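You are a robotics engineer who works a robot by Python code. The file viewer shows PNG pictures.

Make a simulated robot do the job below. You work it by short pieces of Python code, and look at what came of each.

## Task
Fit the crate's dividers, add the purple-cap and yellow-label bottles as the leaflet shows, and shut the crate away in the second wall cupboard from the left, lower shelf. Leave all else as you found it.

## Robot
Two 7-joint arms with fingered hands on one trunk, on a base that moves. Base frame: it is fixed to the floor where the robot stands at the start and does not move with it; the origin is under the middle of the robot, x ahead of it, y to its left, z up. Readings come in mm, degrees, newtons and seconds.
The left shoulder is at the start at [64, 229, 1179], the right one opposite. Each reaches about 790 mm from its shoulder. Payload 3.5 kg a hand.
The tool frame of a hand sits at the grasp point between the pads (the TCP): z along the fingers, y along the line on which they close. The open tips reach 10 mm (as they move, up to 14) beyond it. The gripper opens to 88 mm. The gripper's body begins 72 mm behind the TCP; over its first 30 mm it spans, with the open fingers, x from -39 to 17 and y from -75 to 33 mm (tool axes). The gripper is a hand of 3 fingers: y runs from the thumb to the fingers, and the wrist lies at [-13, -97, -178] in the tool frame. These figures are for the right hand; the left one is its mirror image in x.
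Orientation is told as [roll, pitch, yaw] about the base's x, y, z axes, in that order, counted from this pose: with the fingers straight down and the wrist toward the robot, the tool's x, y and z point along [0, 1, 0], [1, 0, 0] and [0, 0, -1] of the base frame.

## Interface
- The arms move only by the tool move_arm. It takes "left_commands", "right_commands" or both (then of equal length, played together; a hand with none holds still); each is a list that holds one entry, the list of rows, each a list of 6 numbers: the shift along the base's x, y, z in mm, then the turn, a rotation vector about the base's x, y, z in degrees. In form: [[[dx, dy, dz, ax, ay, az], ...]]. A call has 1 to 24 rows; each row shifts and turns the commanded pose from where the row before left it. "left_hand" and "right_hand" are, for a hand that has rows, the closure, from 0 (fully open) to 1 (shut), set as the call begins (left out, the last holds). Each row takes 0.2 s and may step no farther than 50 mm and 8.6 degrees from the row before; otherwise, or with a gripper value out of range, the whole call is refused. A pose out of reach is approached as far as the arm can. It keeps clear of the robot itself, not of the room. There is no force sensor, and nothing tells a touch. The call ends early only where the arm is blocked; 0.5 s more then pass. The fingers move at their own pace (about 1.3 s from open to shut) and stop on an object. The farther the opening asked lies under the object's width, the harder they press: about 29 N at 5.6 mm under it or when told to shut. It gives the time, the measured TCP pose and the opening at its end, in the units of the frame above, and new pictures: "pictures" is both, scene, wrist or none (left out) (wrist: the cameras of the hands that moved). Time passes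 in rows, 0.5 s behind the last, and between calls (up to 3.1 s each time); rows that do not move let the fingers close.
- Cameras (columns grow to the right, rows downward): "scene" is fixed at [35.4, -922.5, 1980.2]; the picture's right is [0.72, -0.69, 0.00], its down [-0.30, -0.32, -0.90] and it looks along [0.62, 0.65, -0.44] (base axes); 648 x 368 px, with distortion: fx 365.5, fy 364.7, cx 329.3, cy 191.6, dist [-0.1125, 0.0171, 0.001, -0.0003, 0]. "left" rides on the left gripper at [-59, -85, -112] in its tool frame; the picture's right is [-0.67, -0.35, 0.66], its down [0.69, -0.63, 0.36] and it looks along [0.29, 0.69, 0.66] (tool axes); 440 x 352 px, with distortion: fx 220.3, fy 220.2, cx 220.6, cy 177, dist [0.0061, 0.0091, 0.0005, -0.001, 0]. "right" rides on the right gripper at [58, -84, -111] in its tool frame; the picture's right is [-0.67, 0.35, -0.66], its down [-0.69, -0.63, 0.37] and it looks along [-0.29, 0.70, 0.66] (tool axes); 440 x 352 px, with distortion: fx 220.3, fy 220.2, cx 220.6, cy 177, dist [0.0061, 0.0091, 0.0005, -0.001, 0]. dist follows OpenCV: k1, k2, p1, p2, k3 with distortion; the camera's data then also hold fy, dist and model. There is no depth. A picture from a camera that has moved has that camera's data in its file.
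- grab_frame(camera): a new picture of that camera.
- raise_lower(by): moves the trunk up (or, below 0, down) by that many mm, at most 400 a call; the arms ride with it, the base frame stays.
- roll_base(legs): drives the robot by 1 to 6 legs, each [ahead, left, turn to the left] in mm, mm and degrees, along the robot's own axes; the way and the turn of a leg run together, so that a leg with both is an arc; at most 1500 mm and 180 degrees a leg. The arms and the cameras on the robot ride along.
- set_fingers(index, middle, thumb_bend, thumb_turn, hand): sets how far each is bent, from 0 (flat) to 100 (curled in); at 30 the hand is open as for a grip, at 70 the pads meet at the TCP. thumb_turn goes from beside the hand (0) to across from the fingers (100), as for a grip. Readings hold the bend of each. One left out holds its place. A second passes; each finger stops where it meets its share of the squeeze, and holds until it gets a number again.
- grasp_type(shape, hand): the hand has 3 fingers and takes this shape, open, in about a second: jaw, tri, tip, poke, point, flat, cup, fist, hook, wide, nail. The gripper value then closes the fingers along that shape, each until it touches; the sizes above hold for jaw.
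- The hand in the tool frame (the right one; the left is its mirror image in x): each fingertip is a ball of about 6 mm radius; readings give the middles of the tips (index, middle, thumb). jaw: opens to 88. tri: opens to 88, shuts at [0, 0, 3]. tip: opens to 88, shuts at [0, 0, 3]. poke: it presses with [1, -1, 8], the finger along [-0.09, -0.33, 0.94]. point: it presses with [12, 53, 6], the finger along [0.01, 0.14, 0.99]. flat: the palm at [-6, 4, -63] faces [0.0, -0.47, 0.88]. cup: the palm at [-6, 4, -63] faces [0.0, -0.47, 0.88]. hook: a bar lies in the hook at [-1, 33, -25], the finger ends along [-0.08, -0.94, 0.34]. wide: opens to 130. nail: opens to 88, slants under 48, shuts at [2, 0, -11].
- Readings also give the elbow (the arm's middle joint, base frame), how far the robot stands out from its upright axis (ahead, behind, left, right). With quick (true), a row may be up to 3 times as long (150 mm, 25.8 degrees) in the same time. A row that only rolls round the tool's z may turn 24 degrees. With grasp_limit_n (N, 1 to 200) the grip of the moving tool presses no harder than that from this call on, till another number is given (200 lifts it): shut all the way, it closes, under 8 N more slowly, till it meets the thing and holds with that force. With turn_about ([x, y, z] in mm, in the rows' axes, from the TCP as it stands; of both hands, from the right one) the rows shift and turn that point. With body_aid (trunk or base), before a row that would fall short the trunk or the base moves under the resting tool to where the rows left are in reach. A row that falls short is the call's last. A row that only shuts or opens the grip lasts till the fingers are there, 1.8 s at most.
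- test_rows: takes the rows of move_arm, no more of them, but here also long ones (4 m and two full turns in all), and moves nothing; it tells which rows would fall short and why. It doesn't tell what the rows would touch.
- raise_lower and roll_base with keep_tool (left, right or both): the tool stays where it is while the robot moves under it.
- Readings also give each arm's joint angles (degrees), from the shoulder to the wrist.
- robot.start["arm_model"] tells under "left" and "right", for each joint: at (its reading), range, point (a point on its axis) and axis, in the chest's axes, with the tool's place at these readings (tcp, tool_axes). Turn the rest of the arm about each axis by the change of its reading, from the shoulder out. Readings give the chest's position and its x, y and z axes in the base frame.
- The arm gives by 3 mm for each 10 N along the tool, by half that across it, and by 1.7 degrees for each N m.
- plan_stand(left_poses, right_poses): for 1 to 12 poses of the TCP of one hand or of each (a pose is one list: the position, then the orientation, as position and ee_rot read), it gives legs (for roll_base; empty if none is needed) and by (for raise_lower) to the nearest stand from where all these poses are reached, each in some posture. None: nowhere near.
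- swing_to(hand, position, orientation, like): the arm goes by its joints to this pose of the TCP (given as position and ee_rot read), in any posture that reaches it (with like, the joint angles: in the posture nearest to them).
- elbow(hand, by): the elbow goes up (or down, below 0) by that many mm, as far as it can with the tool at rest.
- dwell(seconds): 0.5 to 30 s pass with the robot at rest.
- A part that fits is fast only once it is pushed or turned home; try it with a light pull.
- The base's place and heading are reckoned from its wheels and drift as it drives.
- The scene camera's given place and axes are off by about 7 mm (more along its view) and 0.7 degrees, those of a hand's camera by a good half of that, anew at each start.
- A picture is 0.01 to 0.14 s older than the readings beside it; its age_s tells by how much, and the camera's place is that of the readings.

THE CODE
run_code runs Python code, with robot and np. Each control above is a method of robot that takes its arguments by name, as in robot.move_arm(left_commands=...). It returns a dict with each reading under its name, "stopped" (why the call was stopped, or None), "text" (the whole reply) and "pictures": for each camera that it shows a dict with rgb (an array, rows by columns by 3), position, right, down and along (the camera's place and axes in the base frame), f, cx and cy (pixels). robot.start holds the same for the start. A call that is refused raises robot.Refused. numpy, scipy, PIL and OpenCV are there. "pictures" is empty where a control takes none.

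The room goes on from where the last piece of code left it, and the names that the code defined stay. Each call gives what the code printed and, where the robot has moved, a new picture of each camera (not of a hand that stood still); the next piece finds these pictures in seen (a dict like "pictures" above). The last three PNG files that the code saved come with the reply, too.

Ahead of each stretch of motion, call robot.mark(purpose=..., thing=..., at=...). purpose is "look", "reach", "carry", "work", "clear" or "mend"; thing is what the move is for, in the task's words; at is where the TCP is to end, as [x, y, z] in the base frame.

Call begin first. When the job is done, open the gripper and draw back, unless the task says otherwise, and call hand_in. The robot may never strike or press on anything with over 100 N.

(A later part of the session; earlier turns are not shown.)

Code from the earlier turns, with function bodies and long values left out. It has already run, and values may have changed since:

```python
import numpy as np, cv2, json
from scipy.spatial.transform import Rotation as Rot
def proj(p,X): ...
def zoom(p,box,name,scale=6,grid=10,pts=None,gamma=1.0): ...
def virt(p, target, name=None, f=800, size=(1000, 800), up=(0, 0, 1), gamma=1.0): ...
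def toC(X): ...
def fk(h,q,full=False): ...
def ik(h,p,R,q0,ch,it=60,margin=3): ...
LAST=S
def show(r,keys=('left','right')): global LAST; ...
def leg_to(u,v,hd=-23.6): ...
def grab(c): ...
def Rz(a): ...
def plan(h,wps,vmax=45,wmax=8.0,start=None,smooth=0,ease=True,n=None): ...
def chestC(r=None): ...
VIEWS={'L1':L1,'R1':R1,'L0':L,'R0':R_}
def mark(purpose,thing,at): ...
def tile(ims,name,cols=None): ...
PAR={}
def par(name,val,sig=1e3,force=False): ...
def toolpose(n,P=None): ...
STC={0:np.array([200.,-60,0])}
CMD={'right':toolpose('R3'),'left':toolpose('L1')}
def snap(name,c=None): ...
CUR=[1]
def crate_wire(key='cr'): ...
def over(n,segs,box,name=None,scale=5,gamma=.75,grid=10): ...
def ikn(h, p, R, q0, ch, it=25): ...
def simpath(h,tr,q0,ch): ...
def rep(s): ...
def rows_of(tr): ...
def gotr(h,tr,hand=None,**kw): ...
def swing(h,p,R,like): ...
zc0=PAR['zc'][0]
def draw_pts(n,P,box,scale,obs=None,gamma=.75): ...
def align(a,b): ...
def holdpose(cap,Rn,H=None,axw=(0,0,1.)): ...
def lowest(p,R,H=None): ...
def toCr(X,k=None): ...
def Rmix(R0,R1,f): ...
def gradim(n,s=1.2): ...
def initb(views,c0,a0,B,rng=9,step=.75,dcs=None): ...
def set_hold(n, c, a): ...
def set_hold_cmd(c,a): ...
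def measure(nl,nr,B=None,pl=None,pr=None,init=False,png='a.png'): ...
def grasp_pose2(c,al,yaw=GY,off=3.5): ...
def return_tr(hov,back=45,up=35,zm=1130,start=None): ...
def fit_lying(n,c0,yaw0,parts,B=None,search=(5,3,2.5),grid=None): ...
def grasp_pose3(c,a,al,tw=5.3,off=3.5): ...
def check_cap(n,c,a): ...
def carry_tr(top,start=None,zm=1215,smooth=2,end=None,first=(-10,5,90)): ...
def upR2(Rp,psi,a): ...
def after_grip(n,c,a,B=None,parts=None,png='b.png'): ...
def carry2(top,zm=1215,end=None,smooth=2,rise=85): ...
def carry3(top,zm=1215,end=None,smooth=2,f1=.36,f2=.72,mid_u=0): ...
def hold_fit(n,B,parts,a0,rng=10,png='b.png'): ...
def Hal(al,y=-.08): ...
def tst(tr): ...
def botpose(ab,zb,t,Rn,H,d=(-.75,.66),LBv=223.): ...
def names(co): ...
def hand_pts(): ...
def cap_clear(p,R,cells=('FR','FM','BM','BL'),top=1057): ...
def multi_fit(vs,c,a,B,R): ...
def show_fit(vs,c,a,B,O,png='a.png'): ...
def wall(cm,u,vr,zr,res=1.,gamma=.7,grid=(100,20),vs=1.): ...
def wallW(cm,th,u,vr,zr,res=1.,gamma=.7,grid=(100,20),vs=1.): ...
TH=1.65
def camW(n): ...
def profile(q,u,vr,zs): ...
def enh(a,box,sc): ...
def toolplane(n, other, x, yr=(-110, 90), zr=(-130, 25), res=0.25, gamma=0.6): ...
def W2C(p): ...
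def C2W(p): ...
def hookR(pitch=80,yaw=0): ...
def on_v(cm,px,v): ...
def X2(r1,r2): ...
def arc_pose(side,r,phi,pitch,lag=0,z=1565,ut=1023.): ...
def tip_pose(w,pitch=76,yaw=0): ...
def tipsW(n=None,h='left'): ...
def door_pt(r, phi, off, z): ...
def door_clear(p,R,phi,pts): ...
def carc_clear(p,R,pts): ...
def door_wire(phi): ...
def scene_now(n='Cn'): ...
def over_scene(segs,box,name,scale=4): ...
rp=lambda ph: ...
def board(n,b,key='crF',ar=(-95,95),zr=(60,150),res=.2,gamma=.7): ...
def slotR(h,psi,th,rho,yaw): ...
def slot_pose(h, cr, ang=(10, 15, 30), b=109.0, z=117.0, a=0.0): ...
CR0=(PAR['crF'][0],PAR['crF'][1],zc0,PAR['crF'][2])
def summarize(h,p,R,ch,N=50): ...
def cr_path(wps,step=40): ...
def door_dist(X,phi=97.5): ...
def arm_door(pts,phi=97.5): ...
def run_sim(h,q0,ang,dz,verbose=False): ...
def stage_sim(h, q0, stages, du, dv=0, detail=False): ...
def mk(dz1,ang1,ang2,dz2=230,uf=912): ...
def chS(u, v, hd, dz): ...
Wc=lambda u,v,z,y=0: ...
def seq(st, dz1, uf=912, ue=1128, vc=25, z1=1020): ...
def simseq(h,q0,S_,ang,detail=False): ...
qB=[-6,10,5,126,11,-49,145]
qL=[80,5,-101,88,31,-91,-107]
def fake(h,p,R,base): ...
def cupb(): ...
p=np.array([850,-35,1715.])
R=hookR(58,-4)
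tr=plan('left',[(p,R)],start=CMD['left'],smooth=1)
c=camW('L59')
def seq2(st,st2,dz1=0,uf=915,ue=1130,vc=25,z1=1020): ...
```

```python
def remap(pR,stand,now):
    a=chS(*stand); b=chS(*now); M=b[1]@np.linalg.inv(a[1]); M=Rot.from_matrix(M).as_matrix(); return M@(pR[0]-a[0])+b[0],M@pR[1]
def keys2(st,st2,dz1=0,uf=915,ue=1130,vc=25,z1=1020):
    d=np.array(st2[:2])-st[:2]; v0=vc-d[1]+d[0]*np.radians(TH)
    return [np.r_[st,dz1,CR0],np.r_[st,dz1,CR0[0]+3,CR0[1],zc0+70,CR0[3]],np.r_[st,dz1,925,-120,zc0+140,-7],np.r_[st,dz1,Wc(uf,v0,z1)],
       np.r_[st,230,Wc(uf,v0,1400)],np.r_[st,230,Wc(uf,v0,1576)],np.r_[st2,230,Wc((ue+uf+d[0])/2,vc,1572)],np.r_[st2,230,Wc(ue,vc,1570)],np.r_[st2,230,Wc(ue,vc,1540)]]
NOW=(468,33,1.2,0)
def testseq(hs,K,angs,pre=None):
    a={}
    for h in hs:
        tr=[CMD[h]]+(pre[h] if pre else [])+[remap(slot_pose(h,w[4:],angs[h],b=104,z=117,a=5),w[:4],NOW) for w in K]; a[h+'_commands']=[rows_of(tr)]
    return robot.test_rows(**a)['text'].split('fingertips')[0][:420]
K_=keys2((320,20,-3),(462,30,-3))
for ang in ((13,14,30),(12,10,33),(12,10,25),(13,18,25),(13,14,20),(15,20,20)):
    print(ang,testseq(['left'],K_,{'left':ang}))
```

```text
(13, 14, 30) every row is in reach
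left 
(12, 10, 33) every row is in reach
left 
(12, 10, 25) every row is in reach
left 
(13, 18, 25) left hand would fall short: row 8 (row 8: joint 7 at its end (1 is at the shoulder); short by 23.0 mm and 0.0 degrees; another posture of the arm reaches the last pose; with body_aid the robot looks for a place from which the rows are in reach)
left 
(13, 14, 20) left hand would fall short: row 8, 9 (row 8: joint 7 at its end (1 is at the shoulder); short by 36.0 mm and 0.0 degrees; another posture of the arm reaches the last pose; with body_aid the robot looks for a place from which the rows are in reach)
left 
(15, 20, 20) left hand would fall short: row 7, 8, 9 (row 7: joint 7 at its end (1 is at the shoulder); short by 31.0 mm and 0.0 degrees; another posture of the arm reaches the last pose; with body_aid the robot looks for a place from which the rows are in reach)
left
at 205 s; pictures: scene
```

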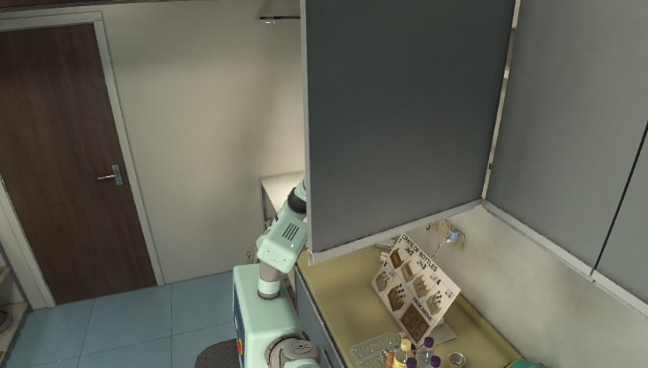

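```python
ANG={'left':(12,10,33),'right':(13,12,25)}
S1=(320,20,-3); S2=(462,30,-3)
print(simseq('right',qB,seq2(S1,S2),ANG['right'],3))
ch1=chS(*S1,0); qr=np.array(LAST['right_joint angles'])
def jpath(h,qa,qb,ch,n=12):
    for t in np.linspace(0,1,n+1):
        p,R,pts,_=fk(h,qa+(qb-qa)*t,True); print(round(t,2),'tcp',(ch[1]@p+ch[0]).round(0),'wrist',(ch[1]@pts[5]+ch[0]).round(0),'elb',(ch[1]@pts[3]+ch[0]).round(0))
for a,b,z in ((-130,170,190),(-100,200,220)):
    p,R=slot_pose('right',CR0,ANG['right'],a=a,b=b,z=z); q,e,pts=ik('right',p,R,np.array([8,16,8,116,12,-49,143.]),ch1); q,e,pts=ikn('right',p,R,q,ch1)
    print(p.round(0),q.round(0),e); jpath('right',qr,q,ch1)
```

```text
[ 916. -236.  822.] [ 14.  19.   6. 111.  16. -51. 142.] 0 435 [ 421. -322.  864.]
[ 919. -236.  892.] [ 20.  21.   9. 117.  25. -67. 146.] 0 434 [ 454. -333.  876.]
[ 924. -149.  944.] [ 30.  15.   3. 121.  26. -80. 149.] 0 431 [ 507. -297.  886.]
[921. -66. 985.] [ 39.   7.  -1. 120.  25. -90. 149.] 0 406 [ 549. -244.  902.]
[ 914.   16. 1020.] [ 47.  -1.  -5. 117.  22. -95. 150.] 0 384 [ 576. -191.  925.]
[ 914.   16. 1315.] [  58.   -4.    1.  115.   27. -107.  152.] 0 133 [ 612. -169. 1198.]
[ 914.   16. 1413.] [  77.   -5.   10.  108.   32. -120.  154.] 0 111 [ 653. -141. 1280.]
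[ 914.   16. 1511.] [  95.   -4.   19.   95.   33. -126.  155.] 0 111 [ 670. -126. 1374.]
[1056.   26. 1576.] [ 107.   -1.   24.   83.   30. -125.  153.] 0 99 [ 808. -112. 1440.]
[1129.   28. 1570.] [ 108.    6.   19.   64.   26. -104.  147.] 0 86 [ 814. -142. 1457.]
err 0 marg 17(j7) q6 51 step 7 door 86 q0 [14, 19, 6, 111, 16, -51, 142] qe [104, 4, 19, 70, 26, -105, 147] el [817, -140, 1430]
[ 741. -361. 1010.] [-11.  39.  14. 142.  29. -61. 162.] 0.0006182809766709146
0.0 tcp [ 694. -484. 1124.] wrist [ 636. -562. 1301.] elb [ 357. -505. 1258.]
0.08 tcp [ 714. -455. 1086.] wrist [ 678. -516. 1276.] elb [ 391. -508. 1253.]
0.17 tcp [ 731. -423. 1047.] wrist [ 707. -471. 1243.] elb [ 422. -510. 1238.]
0.25 tcp [ 744. -387. 1009.] wrist [ 723. -429. 1206.] elb [ 448. -511. 1213.]
0.33 tcp [ 755. -349.  974.] wrist [ 727. -392. 1171.] elb [ 466. -511. 1181.]
0.42 tcp [ 762. -309.  947.] wrist [ 722. -361. 1139.] elb [ 475. -509. 1144.]
0.5 tcp [ 768. -273.  930.] wrist [ 708. -338. 1113.] elb [ 475. -505. 1103.]
0.58 tcp [ 774. -244.  925.] wrist [ 690. -324. 1092.] elb [ 464. -499. 1062.]
0.67 tcp [ 780. -229.  932.] wrist [ 667. -317. 1076.] elb [ 444. -490. 1022.]
0.75 tcp [ 784. -232.  947.] wrist [ 641. -319. 1063.] elb [ 415. -478.  986.]
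0.83 tcp [ 783. -258.  968.] wrist [ 612. -326. 1053.] elb [ 378. -461.  956.]
0.92 tcp [ 770. -303.  989.] wrist [ 579. -337. 1046.] elb [ 335. -440.  934.]
1.0 tcp [ 741. -361. 1010.] wrist [ 541. -349. 1041.] elb [ 289. -415.  921.]
[ 763. -398. 1040.] [ -2.  34.  25. 137.  46. -69. 149.] 0.00014160462641465743
0.0 tcp [ 694. -484. 1124.] wrist [ 636. -562. 1301.] elb [ 357. -505. 1258.]
0.08 tcp [ 718. -448. 1096.] wrist [ 679. -513. 1284.] elb [ 393. -508. 1253.]
0.17 tcp [ 739. -410. 1066.] wrist [ 710. -466. 1259.] elb [ 427. -509. 1238.]
0.25 tcp [ 755. -370. 1037.] wrist [ 728. -422. 1231.] elb [ 455. -509. 1214.]
0.33 tcp [ 768. -328. 1012.] wrist [ 735. -385. 1203.] elb [ 476. -508. 1182.]
0.42 tcp [ 778. -288.  993.] wrist [ 732. -356. 1179.] elb [ 489. -504. 1145.]
0.5 tcp [ 786. -253.  984.] wrist [ 723. -336. 1158.] elb [ 492. -499. 1104.]
0.58 tcp [ 794. -229.  985.] wrist [ 708. -326. 1141.] elb [ 486. -491. 1061.]
0.67 tcp [ 802. -221.  995.] wrist [ 689. -327. 1126.] elb [ 470. -480. 1019.]
0.75 tcp [ 808. -235. 1009.] wrist [ 665. -335. 1112.] elb [ 446. -466.  981.]
0.83 tcp [ 808. -271. 1023.] wrist [ 637. -350. 1098.] elb [ 413. -448.  947.]
0.92 tcp [ 795. -327. 1034.] wrist [ 603. -368. 1084.] elb [ 375. -426.  919.]
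1.0 tcp [ 763. -398. 1040.] wrist [ 563. -386. 1071.] elb [ 332. -400.  900.]
at 205 s; pictures: none, as the robot has not moved
```

```python
leg=leg_to(S1[0],S1[1],-23.6+S1[2]); print(leg)
mark('reach','crate',[700,-480,1122])
r=robot.roll_base(legs=[leg]); show(r); print(r['robot x, y, heading'],toC([*r['robot x, y, heading'][:2],0]),r['trunk travel left (down, up)'])
CUR[0]=3; STC[3]=np.array([320,20,0.]); par('st3',PAR['st2'].copy(),[5,5,.8,.3])
snap('L60'); snap('R67')
for h,n in (('left','L60'),('right','R67')): CMD[h]=toolpose(n)
virt(camW('L60'),[1250,20,1640],'a.png',f=700,size=(1200,900),gamma=.75)
over('R67',crate_wire('crF'),(0,0,440,352),'b.png',scale=3,grid=0)
print(chestC())
```

```text
[-147.9867611398194, -14.77295399811478, -4.200000000000003]
t 206.7 stopped None
left C [ 694.9  -77.9 1715.7] gap 87.8 z [ 0.526 -0.067  0.848] y [ 0.842 -0.099 -0.53 ] q [158.2, 22.6, -58.4, 53.1, 61.2, -94.5, -94.5] elbow [ 525.4  156.5 1437. ]
right C [ 695.5 -483.4 1120.4] gap 25.1 z [ 0.002  0.003 -1.   ] y [0.695 0.719 0.003] q [90.5, 116.9, -77.2, 92.4, 164.0, -88.2, -28.7] elbow [ 357.1 -504.  1256.6]
[301.4, -109.2, -26.7] [319.9  20.6   0. ] [-226.0, 229.0]
(array([ 334.60097137,   17.19534707, 1148.9       ]), array([[ 0.98884452,  0.05395831,  0.13907338],
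       [-0.05305437,  0.99851525, -0.00984556],
       [-0.1394    ,  0.0024    ,  0.9902    ]]))
at 207 s; pictures: scene, right, left, a.png, b.png
```

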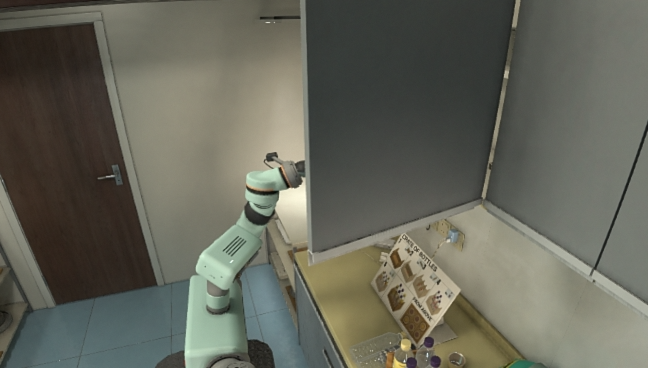

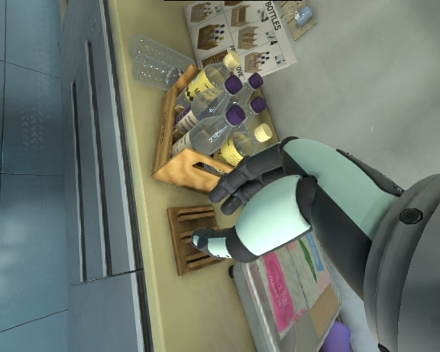

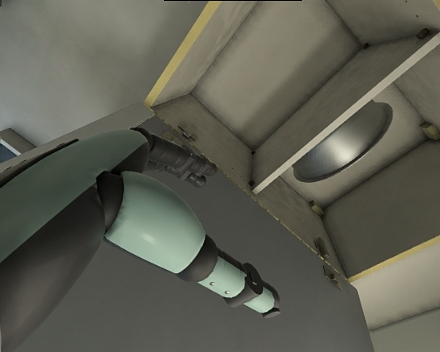

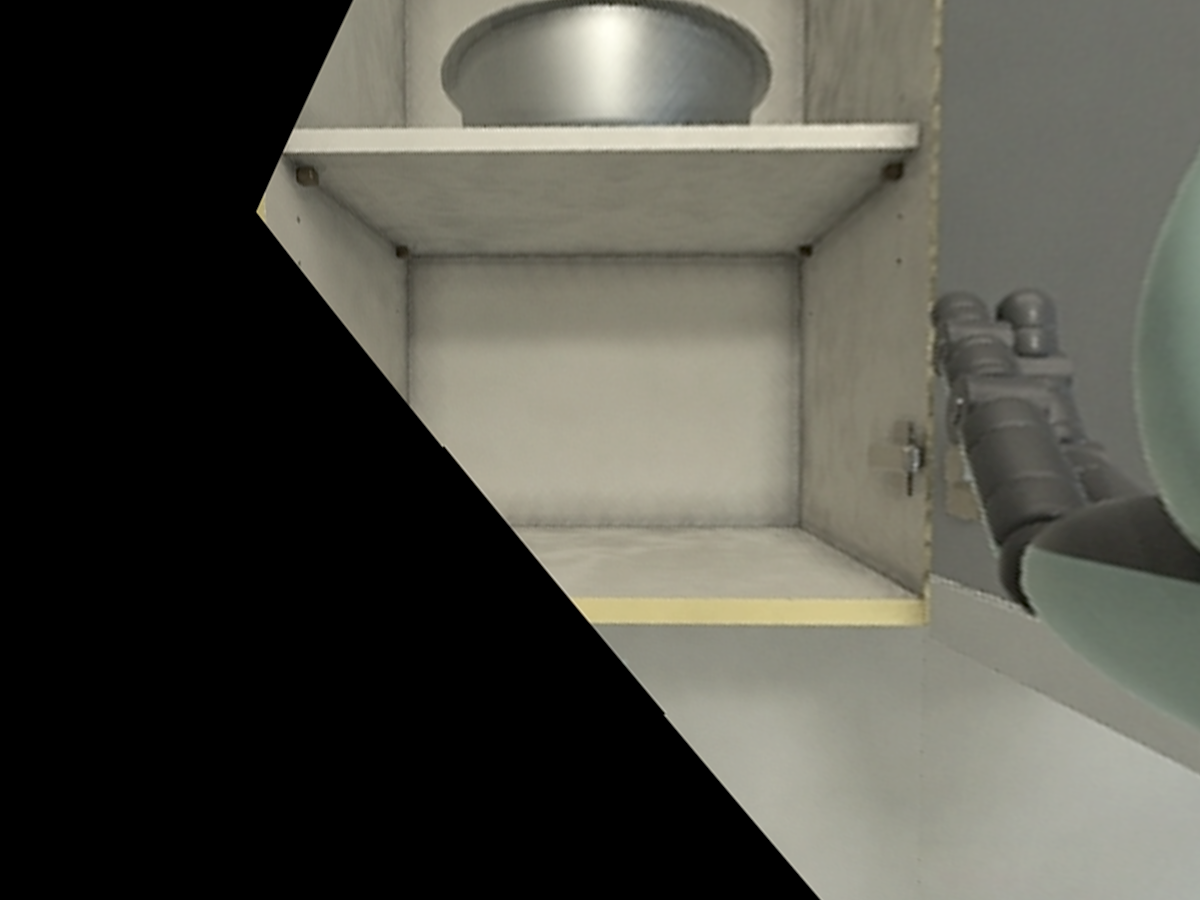

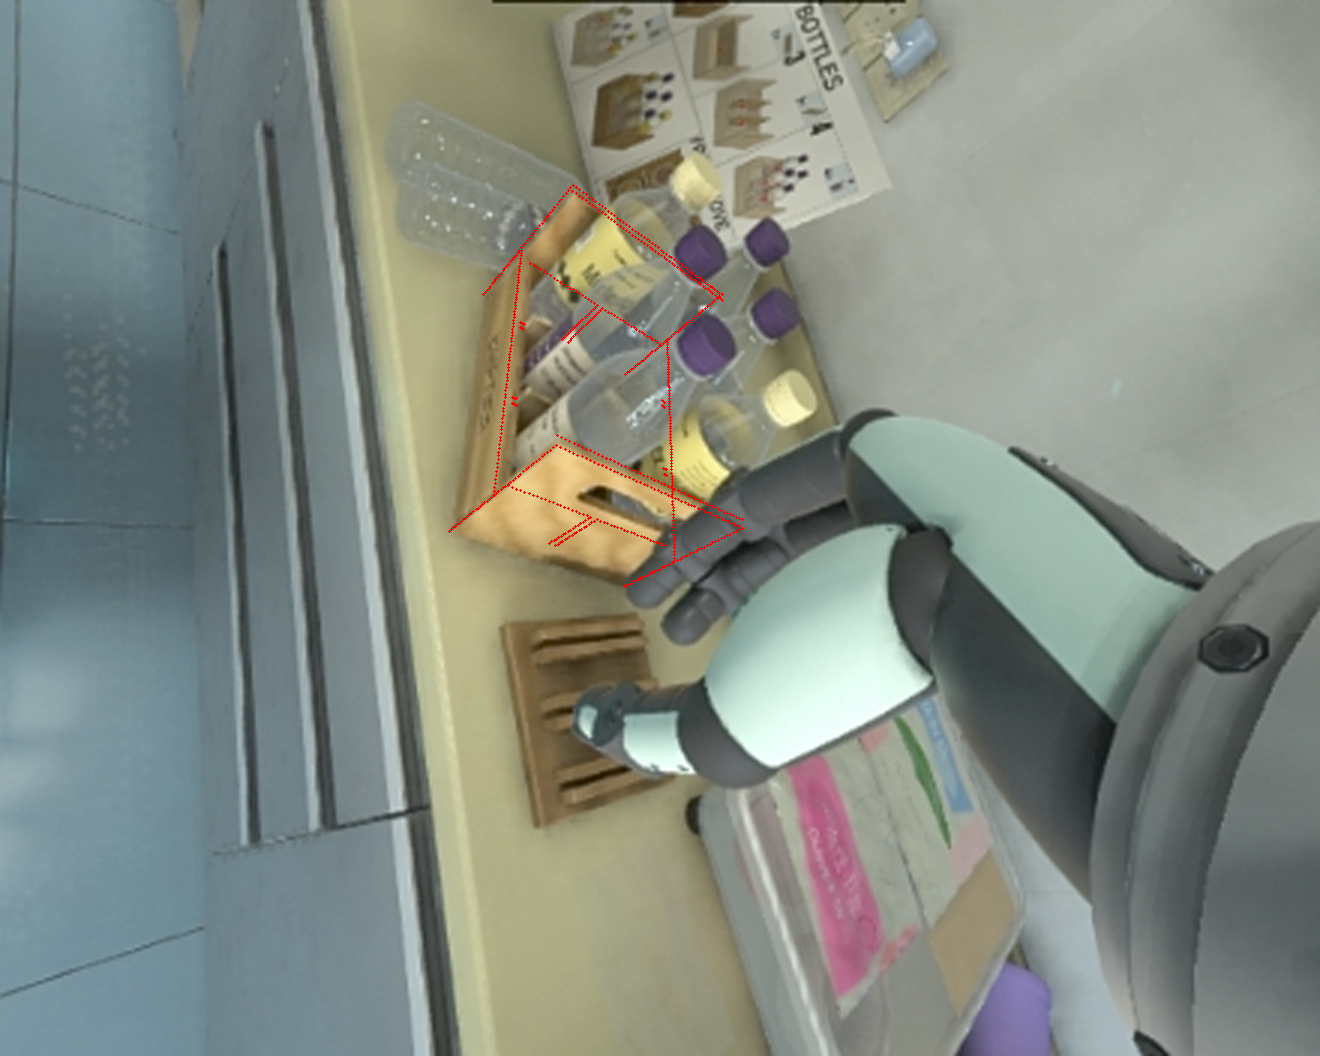

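```python
ch1=chestC(); qr=np.array(LAST['right_joint angles'])
Rr=slot_pose('right',CR0,ANG['right'])[1]
for p in ((750,-500,1100),(760,-470,1110)):
  for R in (Rr,Rz(-15)@Rr):
    q,e,pts=ik('right',np.array(p,float),R,np.array([8,16,8,116,12,-49,143.]),ch1); q,e,pts=ikn('right',np.array(p,float),R,q,ch1)
    print(p,q.round(0),e); jpath('right',qr,q,ch1,6)
pL,RL=slot_pose('left',CR0,ANG['left'],a=-40,b=150,z=150); l=grab('left'); ims=[]
for f,p in ((.25,(760,0,1660)),(.4,(780,0,1640)),(.6,(790,0,1620)),(.8,(800,0,1600))):
    R=Rmix(CMD['left'][1],RL,f); c=fake('left',p,R,l); im=l['rgb'].copy()
    for a,b in cupb():
        for u,v in proj(c,a+(b-a)*np.linspace(0,1,40)[:,None]): cv2.circle(im,(int(u),int(v)),1,(255,0,0) if a[2]>1600 or b[2]>1600 else (0,255,0),-1)
    ims.append(im); print(c['position'].round(0),c['along'].round(2))
tile(ims,'a.png',2)
```

```text
(750, -500, 1100) [ -8.  52.  41. 123.  69. -61. 141.] 4.2061020599968436e-05
0.0 tcp [ 693. -482. 1124.] wrist [ 634. -560. 1301.] elb [ 356. -504. 1258.]
0.17 tcp [ 739. -420. 1094.] wrist [ 695. -485. 1281.] elb [ 410. -507. 1245.]
0.33 tcp [ 774. -356. 1062.] wrist [ 721. -427. 1244.] elb [ 449. -510. 1203.]
0.5 tcp [ 798. -308. 1047.] wrist [ 716. -400. 1209.] elb [ 460. -512. 1141.]
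0.67 tcp [ 815. -308. 1057.] wrist [ 688. -408. 1179.] elb [ 440. -508. 1074.]
0.83 tcp [ 810. -375. 1079.] wrist [ 634. -444. 1152.] elb [ 387. -495. 1014.]
1.0 tcp [ 750. -500. 1100.] wrist [ 550. -488. 1131.] elb [ 309. -469.  975.]
(750, -500, 1100) [  7.  36.  39. 132.  52. -86. 153.] 0.0001774535809018626
0.0 tcp [ 693. -482. 1124.] wrist [ 634. -560. 1301.] elb [ 356. -504. 1258.]
0.17 tcp [ 740. -410. 1091.] wrist [ 704. -464. 1283.] elb [ 423. -507. 1242.]
0.33 tcp [ 777. -336. 1061.] wrist [ 729. -387. 1251.] elb [ 474. -505. 1193.]
0.5 tcp [ 805. -278. 1054.] wrist [ 720. -348. 1225.] elb [ 497. -497. 1123.]
0.67 tcp [ 827. -273. 1075.] wrist [ 690. -353. 1201.] elb [ 487. -482. 1043.]
0.83 tcp [ 825. -352. 1101.] wrist [ 638. -391. 1170.] elb [ 444. -456.  968.]
1.0 tcp [ 750. -500. 1100.] wrist [ 560. -437. 1131.] elb [ 375. -416.  911.]
(760, -470, 1110) [ -1.  49.  38. 128.  66. -70. 147.] 6.652329441509811e-05
0.0 tcp [ 693. -482. 1124.] wrist [ 634. -560. 1301.] elb [ 356. -504. 1258.]
0.17 tcp [ 736. -416. 1093.] wrist [ 696. -478. 1282.] elb [ 413. -507. 1245.]
0.33 tcp [ 770. -348. 1063.] wrist [ 722. -413. 1248.] elb [ 455. -509. 1202.]
0.5 tcp [ 794. -295. 1050.] wrist [ 716. -380. 1217.] elb [ 471. -508. 1140.]
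0.67 tcp [ 812. -286. 1064.] wrist [ 688. -383. 1191.] elb [ 456. -503. 1070.]
0.83 tcp [ 812. -346. 1090.] wrist [ 637. -416. 1166.] elb [ 409. -488. 1006.]
1.0 tcp [ 760. -470. 1110.] wrist [ 560. -458. 1141.] elb [ 338. -461.  959.]
(760, -470, 1110) [ 14.  32.  36. 135.  50. -95. 155.] 0.00021014677123788543
0.0 tcp [ 693. -482. 1124.] wrist [ 634. -560. 1301.] elb [ 356. -504. 1258.]
0.17 tcp [ 739. -406. 1090.] wrist [ 707. -456. 1284.] elb [ 427. -506. 1241.]
0.33 tcp [ 775. -328. 1062.] wrist [ 731. -371. 1255.] elb [ 482. -502. 1192.]
0.5 tcp [ 804. -264. 1059.] wrist [ 719. -326. 1233.] elb [ 511. -490. 1121.]
0.67 tcp [ 826. -250. 1086.] wrist [ 688. -327. 1213.] elb [ 508. -470. 1040.]
0.83 tcp [ 828. -323. 1116.] wrist [ 640. -362. 1183.] elb [ 474. -439.  962.]
1.0 tcp [ 760. -470. 1110.] wrist [ 570. -407. 1141.] elb [ 413. -394.  900.]
[ 637.   88. 1643.] [ 0.89 -0.46  0.  ]
[ 658.   92. 1644.] [ 0.87 -0.47 -0.12]
[ 672.   91. 1653.] [ 0.85 -0.44 -0.28]
[ 687.   83. 1660.] [ 0.82 -0.39 -0.42]
at 207 s; pictures: a.png
```

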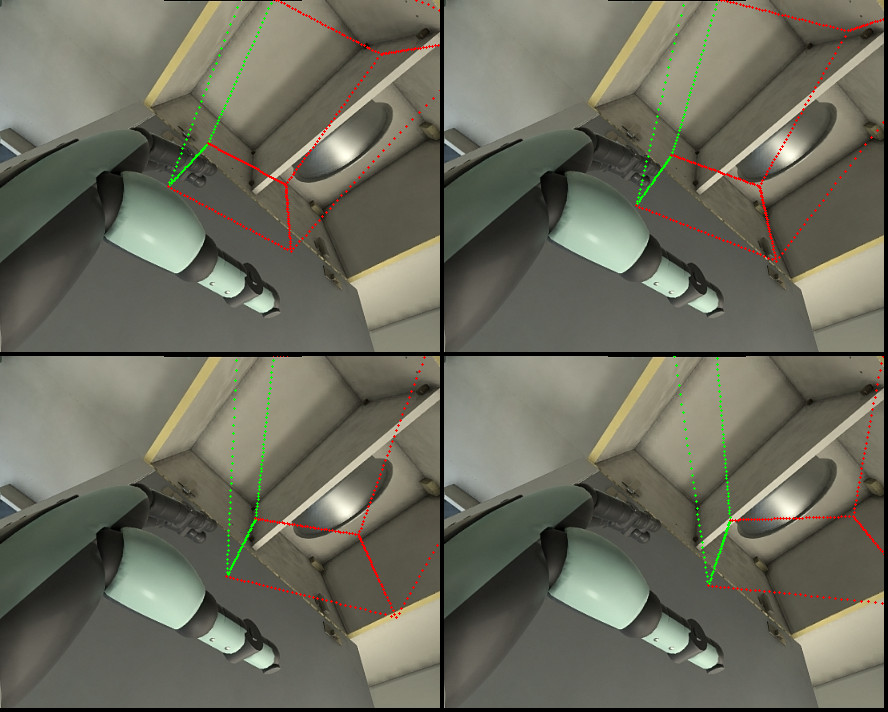

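```python
for p,R in (((700,-520,1160),Rr),((690,-540,1150),Rz(-10)@Rr),((700,-560,1130),Rz(-10)@Rr),((680,-560,1170),Rz(-20)@Rr)):
    q,e,pts=ik('right',np.array(p,float),R,np.array([8,40,30,120,50,-70,145.]),ch1); q,e,pts=ikn('right',np.array(p,float),R,q,ch1)
    print(p,q.round(0),e); jpath('right',qr,q,ch1,6)
    tr=plan('right',[slot_pose('right',CR0,ANG['right'],a=-50,b=160,z=160),slot_pose('right',CR0,ANG['right'],a=0,b=132,z=111)],start=(np.array(p,float),R))
    print(rep(simpath('right',tr,q,ch1)))
```

```text
(700, -520, 1160) [ -9.  53.  57. 125.  86. -74. 140.] 4.2904522305082236e-05
0.0 tcp [ 693. -482. 1124.] wrist [ 634. -560. 1301.] elb [ 356. -504. 1258.]
0.17 tcp [ 735. -410. 1109.] wrist [ 691. -481. 1294.] elb [ 409. -507. 1246.]
0.33 tcp [ 763. -342. 1092.] wrist [ 712. -423. 1272.] elb [ 447. -510. 1206.]
0.5 tcp [ 779. -300. 1093.] wrist [ 702. -403. 1249.] elb [ 457. -513. 1147.]
0.67 tcp [ 788. -311. 1112.] wrist [ 665. -422. 1229.] elb [ 435. -511. 1081.]
0.83 tcp [ 773. -391. 1138.] wrist [ 599. -467. 1207.] elb [ 381. -500. 1023.]
1.0 tcp [ 700. -520. 1160.] wrist [ 500. -508. 1191.] elb [ 301. -474.  986.]
err 0 marg 13(j4) q6min 49 step 9 trav 231 q0 [-9, 53, 57, 125, 86, -74, 140] qe [12, 18, 10, 110, 22, -49, 135] elb [408, -322, 862]
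(690, -540, 1150) [ -8.  49.  57. 129.  75. -79. 149.] 9.060228928222468e-05
0.0 tcp [ 693. -482. 1124.] wrist [ 634. -560. 1301.] elb [ 356. -504. 1258.]
0.17 tcp [ 735. -410. 1104.] wrist [ 694. -475. 1292.] elb [ 412. -507. 1245.]
0.33 tcp [ 764. -342. 1084.] wrist [ 714. -413. 1268.] elb [ 452. -510. 1202.]
0.5 tcp [ 783. -300. 1083.] wrist [ 701. -390. 1245.] elb [ 463. -511. 1139.]
0.67 tcp [ 794. -313. 1103.] wrist [ 662. -409. 1224.] elb [ 440. -507. 1070.]
0.83 tcp [ 777. -401. 1130.] wrist [ 595. -454. 1201.] elb [ 384. -493. 1009.]
1.0 tcp [ 690. -540. 1150.] wrist [ 495. -494. 1181.] elb [ 302. -463.  970.]
err 0 marg 11(j4) q6min 49 step 9 trav 221 q0 [-7, 49, 57, 129, 75, -79, 149] qe [12, 18, 11, 110, 22, -49, 134] elb [409, -321, 862]
(700, -560, 1130) [ -8.  48.  54. 124.  73. -73. 143.] 3.413939698241289e-05
0.0 tcp [ 693. -482. 1124.] wrist [ 634. -560. 1301.] elb [ 356. -504. 1258.]
0.17 tcp [ 739. -414. 1103.] wrist [ 695. -479. 1290.] elb [ 413. -507. 1245.]
0.33 tcp [ 773. -347. 1081.] wrist [ 719. -420. 1263.] elb [ 453. -510. 1200.]
0.5 tcp [ 795. -306. 1078.] wrist [ 710. -399. 1237.] elb [ 464. -510. 1136.]
0.67 tcp [ 808. -323. 1095.] wrist [ 674. -420. 1211.] elb [ 441. -505. 1066.]
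0.83 tcp [ 791. -416. 1116.] wrist [ 607. -468. 1184.] elb [ 384. -490. 1004.]
1.0 tcp [ 700. -560. 1130.] wrist [ 505. -514. 1161.] elb [ 302. -460.  965.]
err 0 marg 14(j4) q6min 49 step 9 trav 205 q0 [-8, 48, 54, 124, 73, -73, 143] qe [12, 18, 10, 110, 22, -49, 135] elb [408, -322, 862]
(680, -560, 1170) [ -2.  50.  57. 131.  70. -92. 160.] 0.00030462663792208783
0.0 tcp [ 693. -482. 1124.] wrist [ 634. -560. 1301.] elb [ 356. -504. 1258.]
0.17 tcp [ 732. -413. 1108.] wrist [ 693. -472. 1298.] elb [ 412. -507. 1246.]
0.33 tcp [ 762. -350. 1092.] wrist [ 711. -406. 1280.] elb [ 453. -509. 1206.]
0.5 tcp [ 784. -311. 1095.] wrist [ 696. -381. 1264.] elb [ 468. -510. 1146.]
0.67 tcp [ 797. -327. 1120.] wrist [ 657. -398. 1247.] elb [ 451. -506. 1077.]
0.83 tcp [ 778. -419. 1150.] wrist [ 591. -441. 1225.] elb [ 403. -493. 1014.]
1.0 tcp [ 680. -560. 1170.] wrist [ 496. -481. 1201.] elb [ 328. -467.  968.]
err 0 marg 9(j4) q6min 50 step 8 trav 240 q0 [0, 49, 58, 131, 70, -93, 159] qe [13, 14, 14, 110, 25, -50, 128] elb [413, -302, 857]
at 207 s; pictures: none, as the robot has not moved
```

```python
p=np.array([700,-520,1160.])
mark('reach','crate',p)
r=swing('right',p,Rr,[-9,53,57,125,86,-74,140])
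print(r['chest position'],r['trunk travel left (down, up)'])
snap('R68')
over('R68',crate_wire('crF'),(0,0,440,352),'b.png',scale=3,grid=0)
```

```text
t 211.2 stopped None
right C [ 701.  -519.1 1160.9] gap 25.1 z [0.913 0.407 0.015] y [ 0.368 -0.806 -0.463] q [-54.7, 72.8, 65.8, 123.8, 71.5, -29.2, 151.5] elbow [ 216.1 -490.1 1160.3]

[313.6, -118.2, 1152.0] [-226.0, 229.0]
at 211 s; pictures: scene, right, b.png
```

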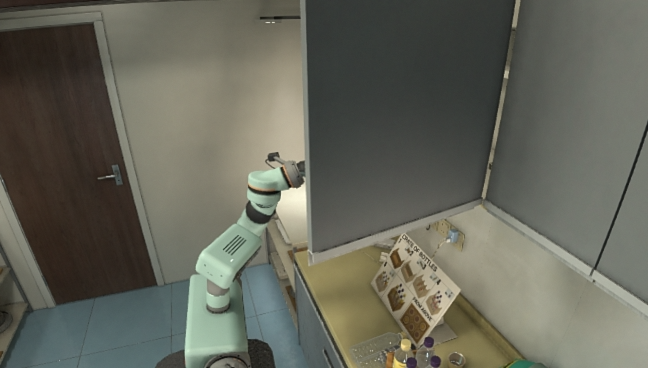

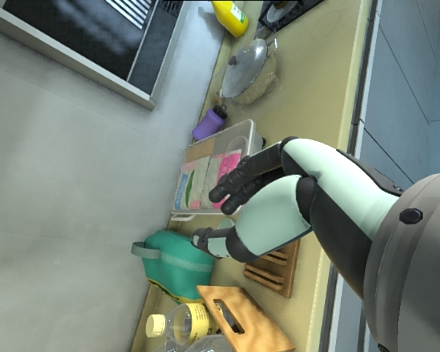

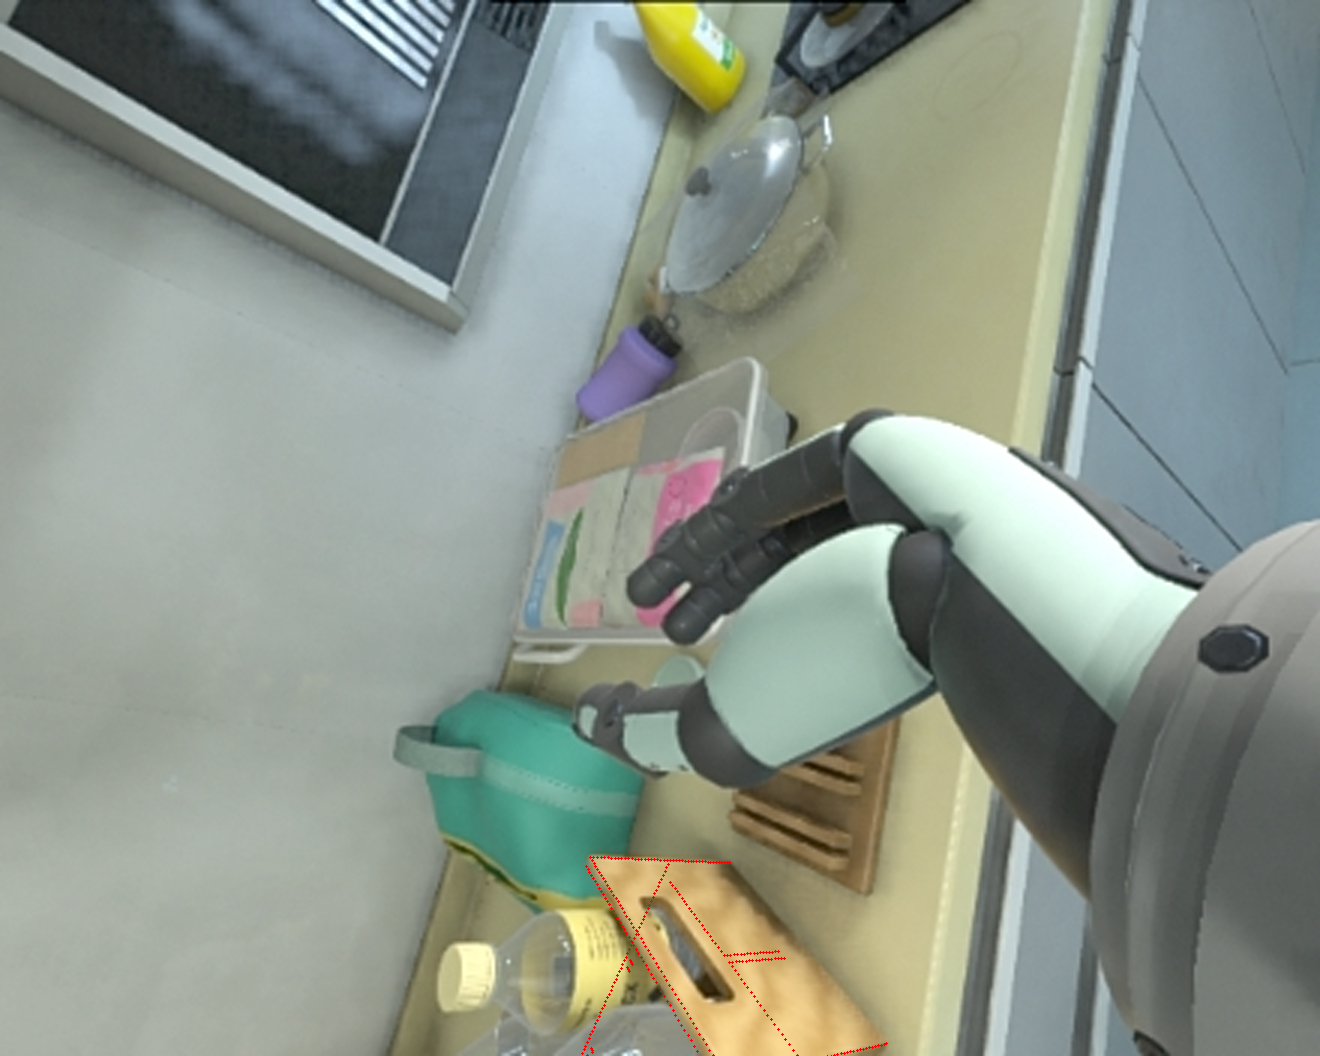

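```python
ch1=chestC(); NOW=(320,20.6,-3.1,0); qr=np.array(LAST['right_joint angles'])
preR=[slot_pose('right',CR0,ANG['right'],a=-50,b=160,z=160),slot_pose('right',CR0,ANG['right'],a=0,b=132,z=111)]
tr=plan('right',preR,start=CMD['right'])
s=simpath('right',tr,qr,ch1); print(rep(s)); print(s['Q'].round(0)); print(s['EL'].round(0))
K_=keys2(NOW[:3],S2)
print(testseq(['right'],K_,ANG,{'right':preR}))
```

```text
err 0 marg 7(j7) q6min 32 step 13 trav 316 q0 [-50, 72, 63, 123, 73, -32, 149] qe [10, 27, 4, 110, 17, -46, 148] elb [402, -359, 880]
[[-50.  72.  63. 123.  73. -32. 149.]
 [-40.  71.  52. 127.  60. -37. 159.]
 [-28.  68.  40. 129.  52. -43. 165.]
 [-16.  61.  29. 130.  46. -50. 165.]
 [ -8.  53.  21. 130.  40. -55. 162.]
 [ -2.  43.  15. 128.  34. -57. 158.]
 [  2.  35.  10. 125.  28. -56. 154.]
 [  6.  30.   7. 118.  22. -52. 150.]
 [ 10.  27.   4. 110.  17. -46. 148.]]
[[ 217. -494. 1144.]
 [ 237. -500. 1112.]
 [ 261. -500. 1072.]
 [ 288. -489. 1023.]
 [ 314. -466.  974.]
 [ 338. -434.  932.]
 [ 356. -399.  902.]
 [ 378. -376.  887.]
 [ 402. -359.  880.]]
every row is in reach
right
at 211 s; pictures: scene
```

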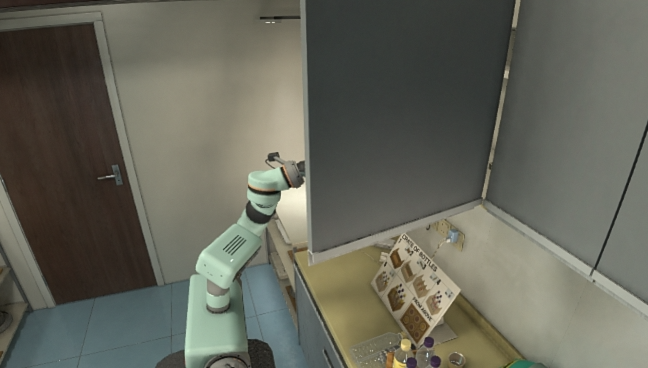

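```python
r=robot.set_fingers(index=70,middle=28,thumb_bend=15,thumb_turn=0,hand='right'); show(r,('right',)); print(r['right_bend'],r['right_fingertips'],r['right_shape'])
snap('R69'); zoom(VIEWS['R69'],(0,0,440,352),'b.png',scale=3,grid=0)
```

```text
t 212.5 stopped None
right C [ 701.  -519.  1160.9] gap 62.8 z [0.913 0.407 0.015] y [ 0.368 -0.806 -0.463] q [-54.7, 72.8, 65.8, 123.8, 71.6, -29.1, 151.4] elbow [ 216.1 -490.1 1160.3]
[69.0, 28.0, 15.0, 66.0] [[4.6, 5.3, 4.0], [-9.0, 52.7, 3.4], [44.0, -60.0, -11.5]] fingers
at 212 s; pictures: scene, right, b.png
```

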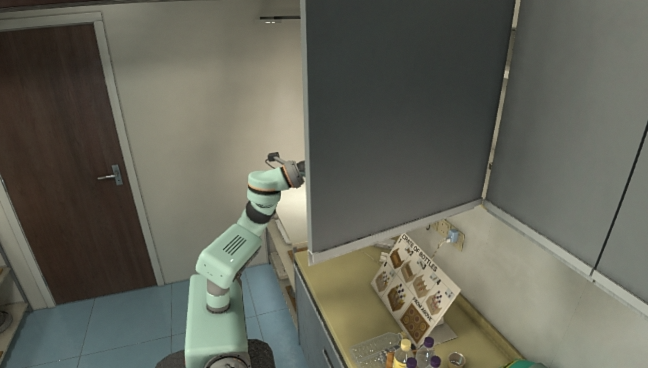

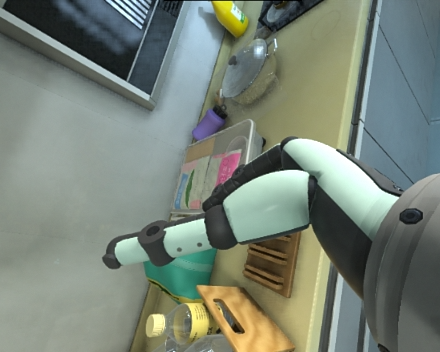

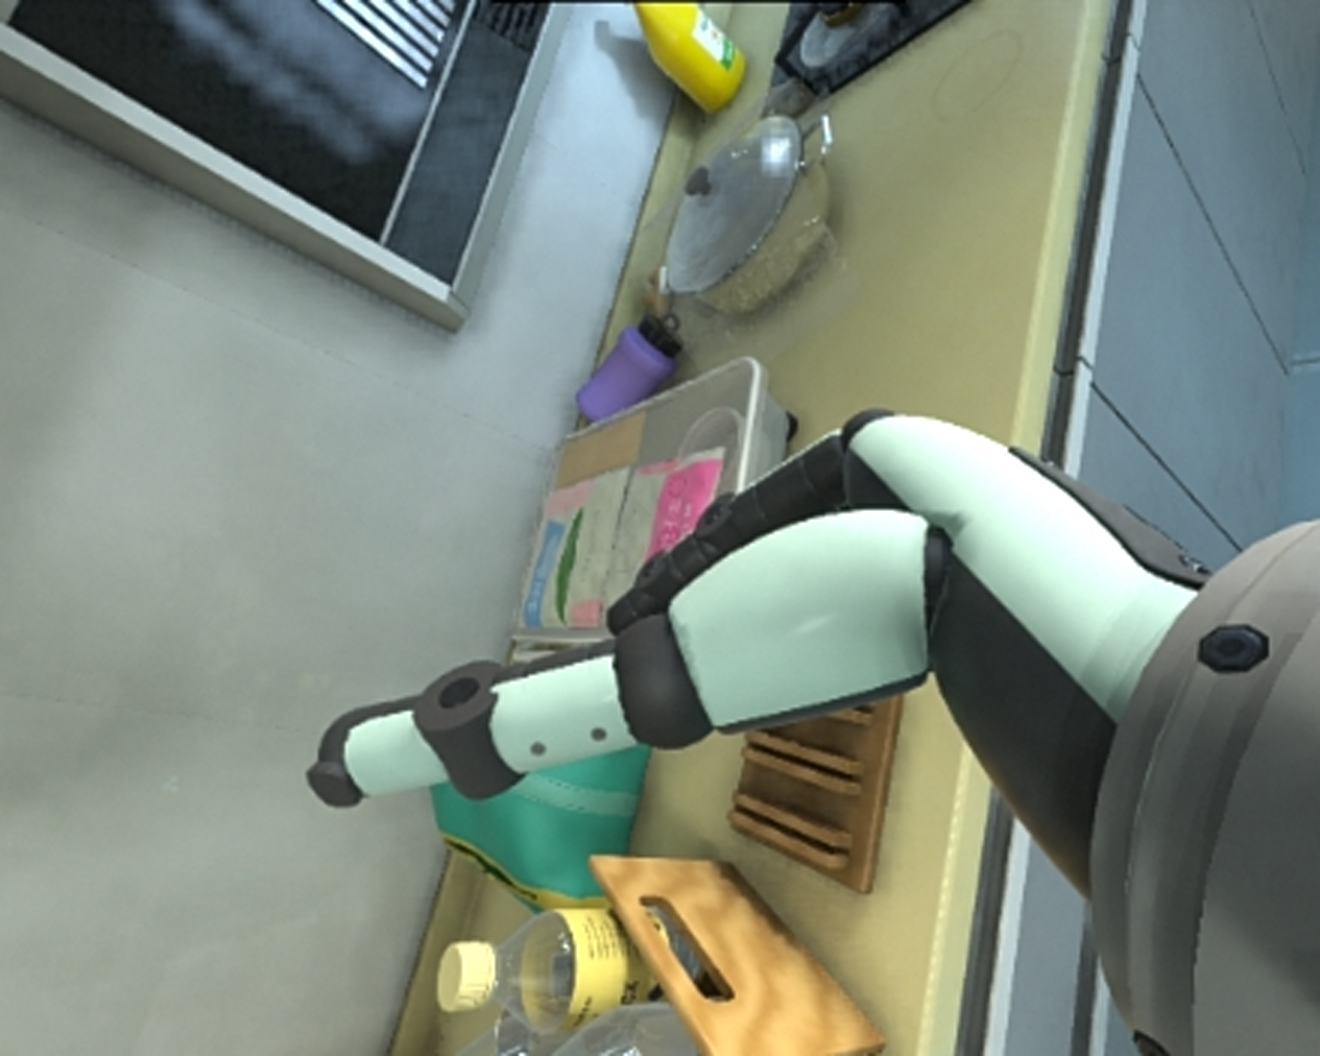

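```python
r=robot.grab_frame(camera='right'); print({k:v for k,v in r.items() if k not in('pictures','text')})
zoom(r['pictures']['right'],(0,0,440,352),'b.png',scale=3,grid=0)
```

```text
{'stopped': None, 'taken': ''}
at 212 s; pictures: b.png
```

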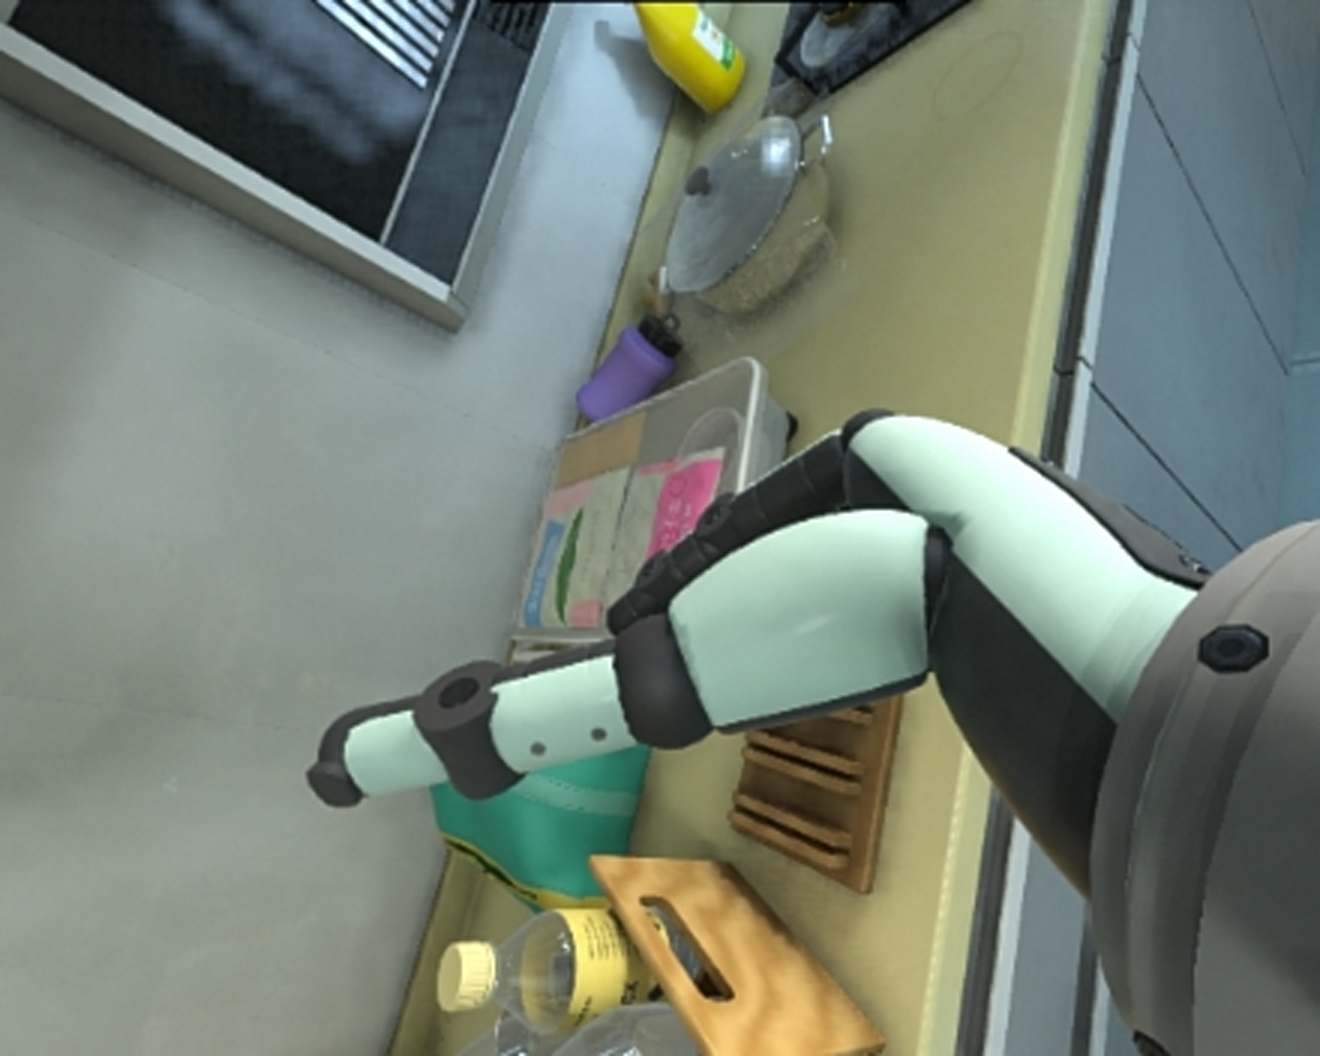

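```python
R=Rz(20)@Rmix(CMD['left'][1],RL,.55); p=np.array([790,-10,1610.])
tr=plan('left',[(p,R)],start=CMD['left']); print(len(tr),tst(tr),rep(simpath('left',tr,LAST['left_joint angles'],ch1)))
mark('reach','crate',pL)
r=gotr('left',tr,grasp_limit_n=200); print(r['right_bend'],r['right_fingertips'])
snap('L61'); snap('R70')
virt(camW('L61'),[1200,20,1620],'a.png',f=700,size=(1200,900),gamma=.75)
zoom(VIEWS['R70'],(0,0,440,352),'b.png',scale=3,grid=0)
```

```text
7 every row is in reach err 0 marg 13(j1) q6min 96 step 5 trav 113 q0 [157, 22, -57, 54, 60, -96, -94] qe [142, 35, -56, 75, 78, -118, -114] elb [600, 229, 1407]
t 214.3 stopped None
left C [ 793.    -9.3 1611.3] gap 87.8 z [ 0.78  -0.313  0.543] y [ 0.624  0.455 -0.635] q [145.0, 36.8, -60.9, 74.6, 80.5, -114.3, -114.0] elbow [ 592.1  237.7 1415.8]
  read-cmd [ 2.6 -0.4  1.3] [-0.09  0.03 -0.17]
[69.0, 28.0, 21.0, 2.0] [[4.6, 5.3, 4.0], [-9.0, 52.7, 3.4], [91.3, -33.4, -71.4]]
at 214 s; pictures: scene, right, left, a.png, b.png
```

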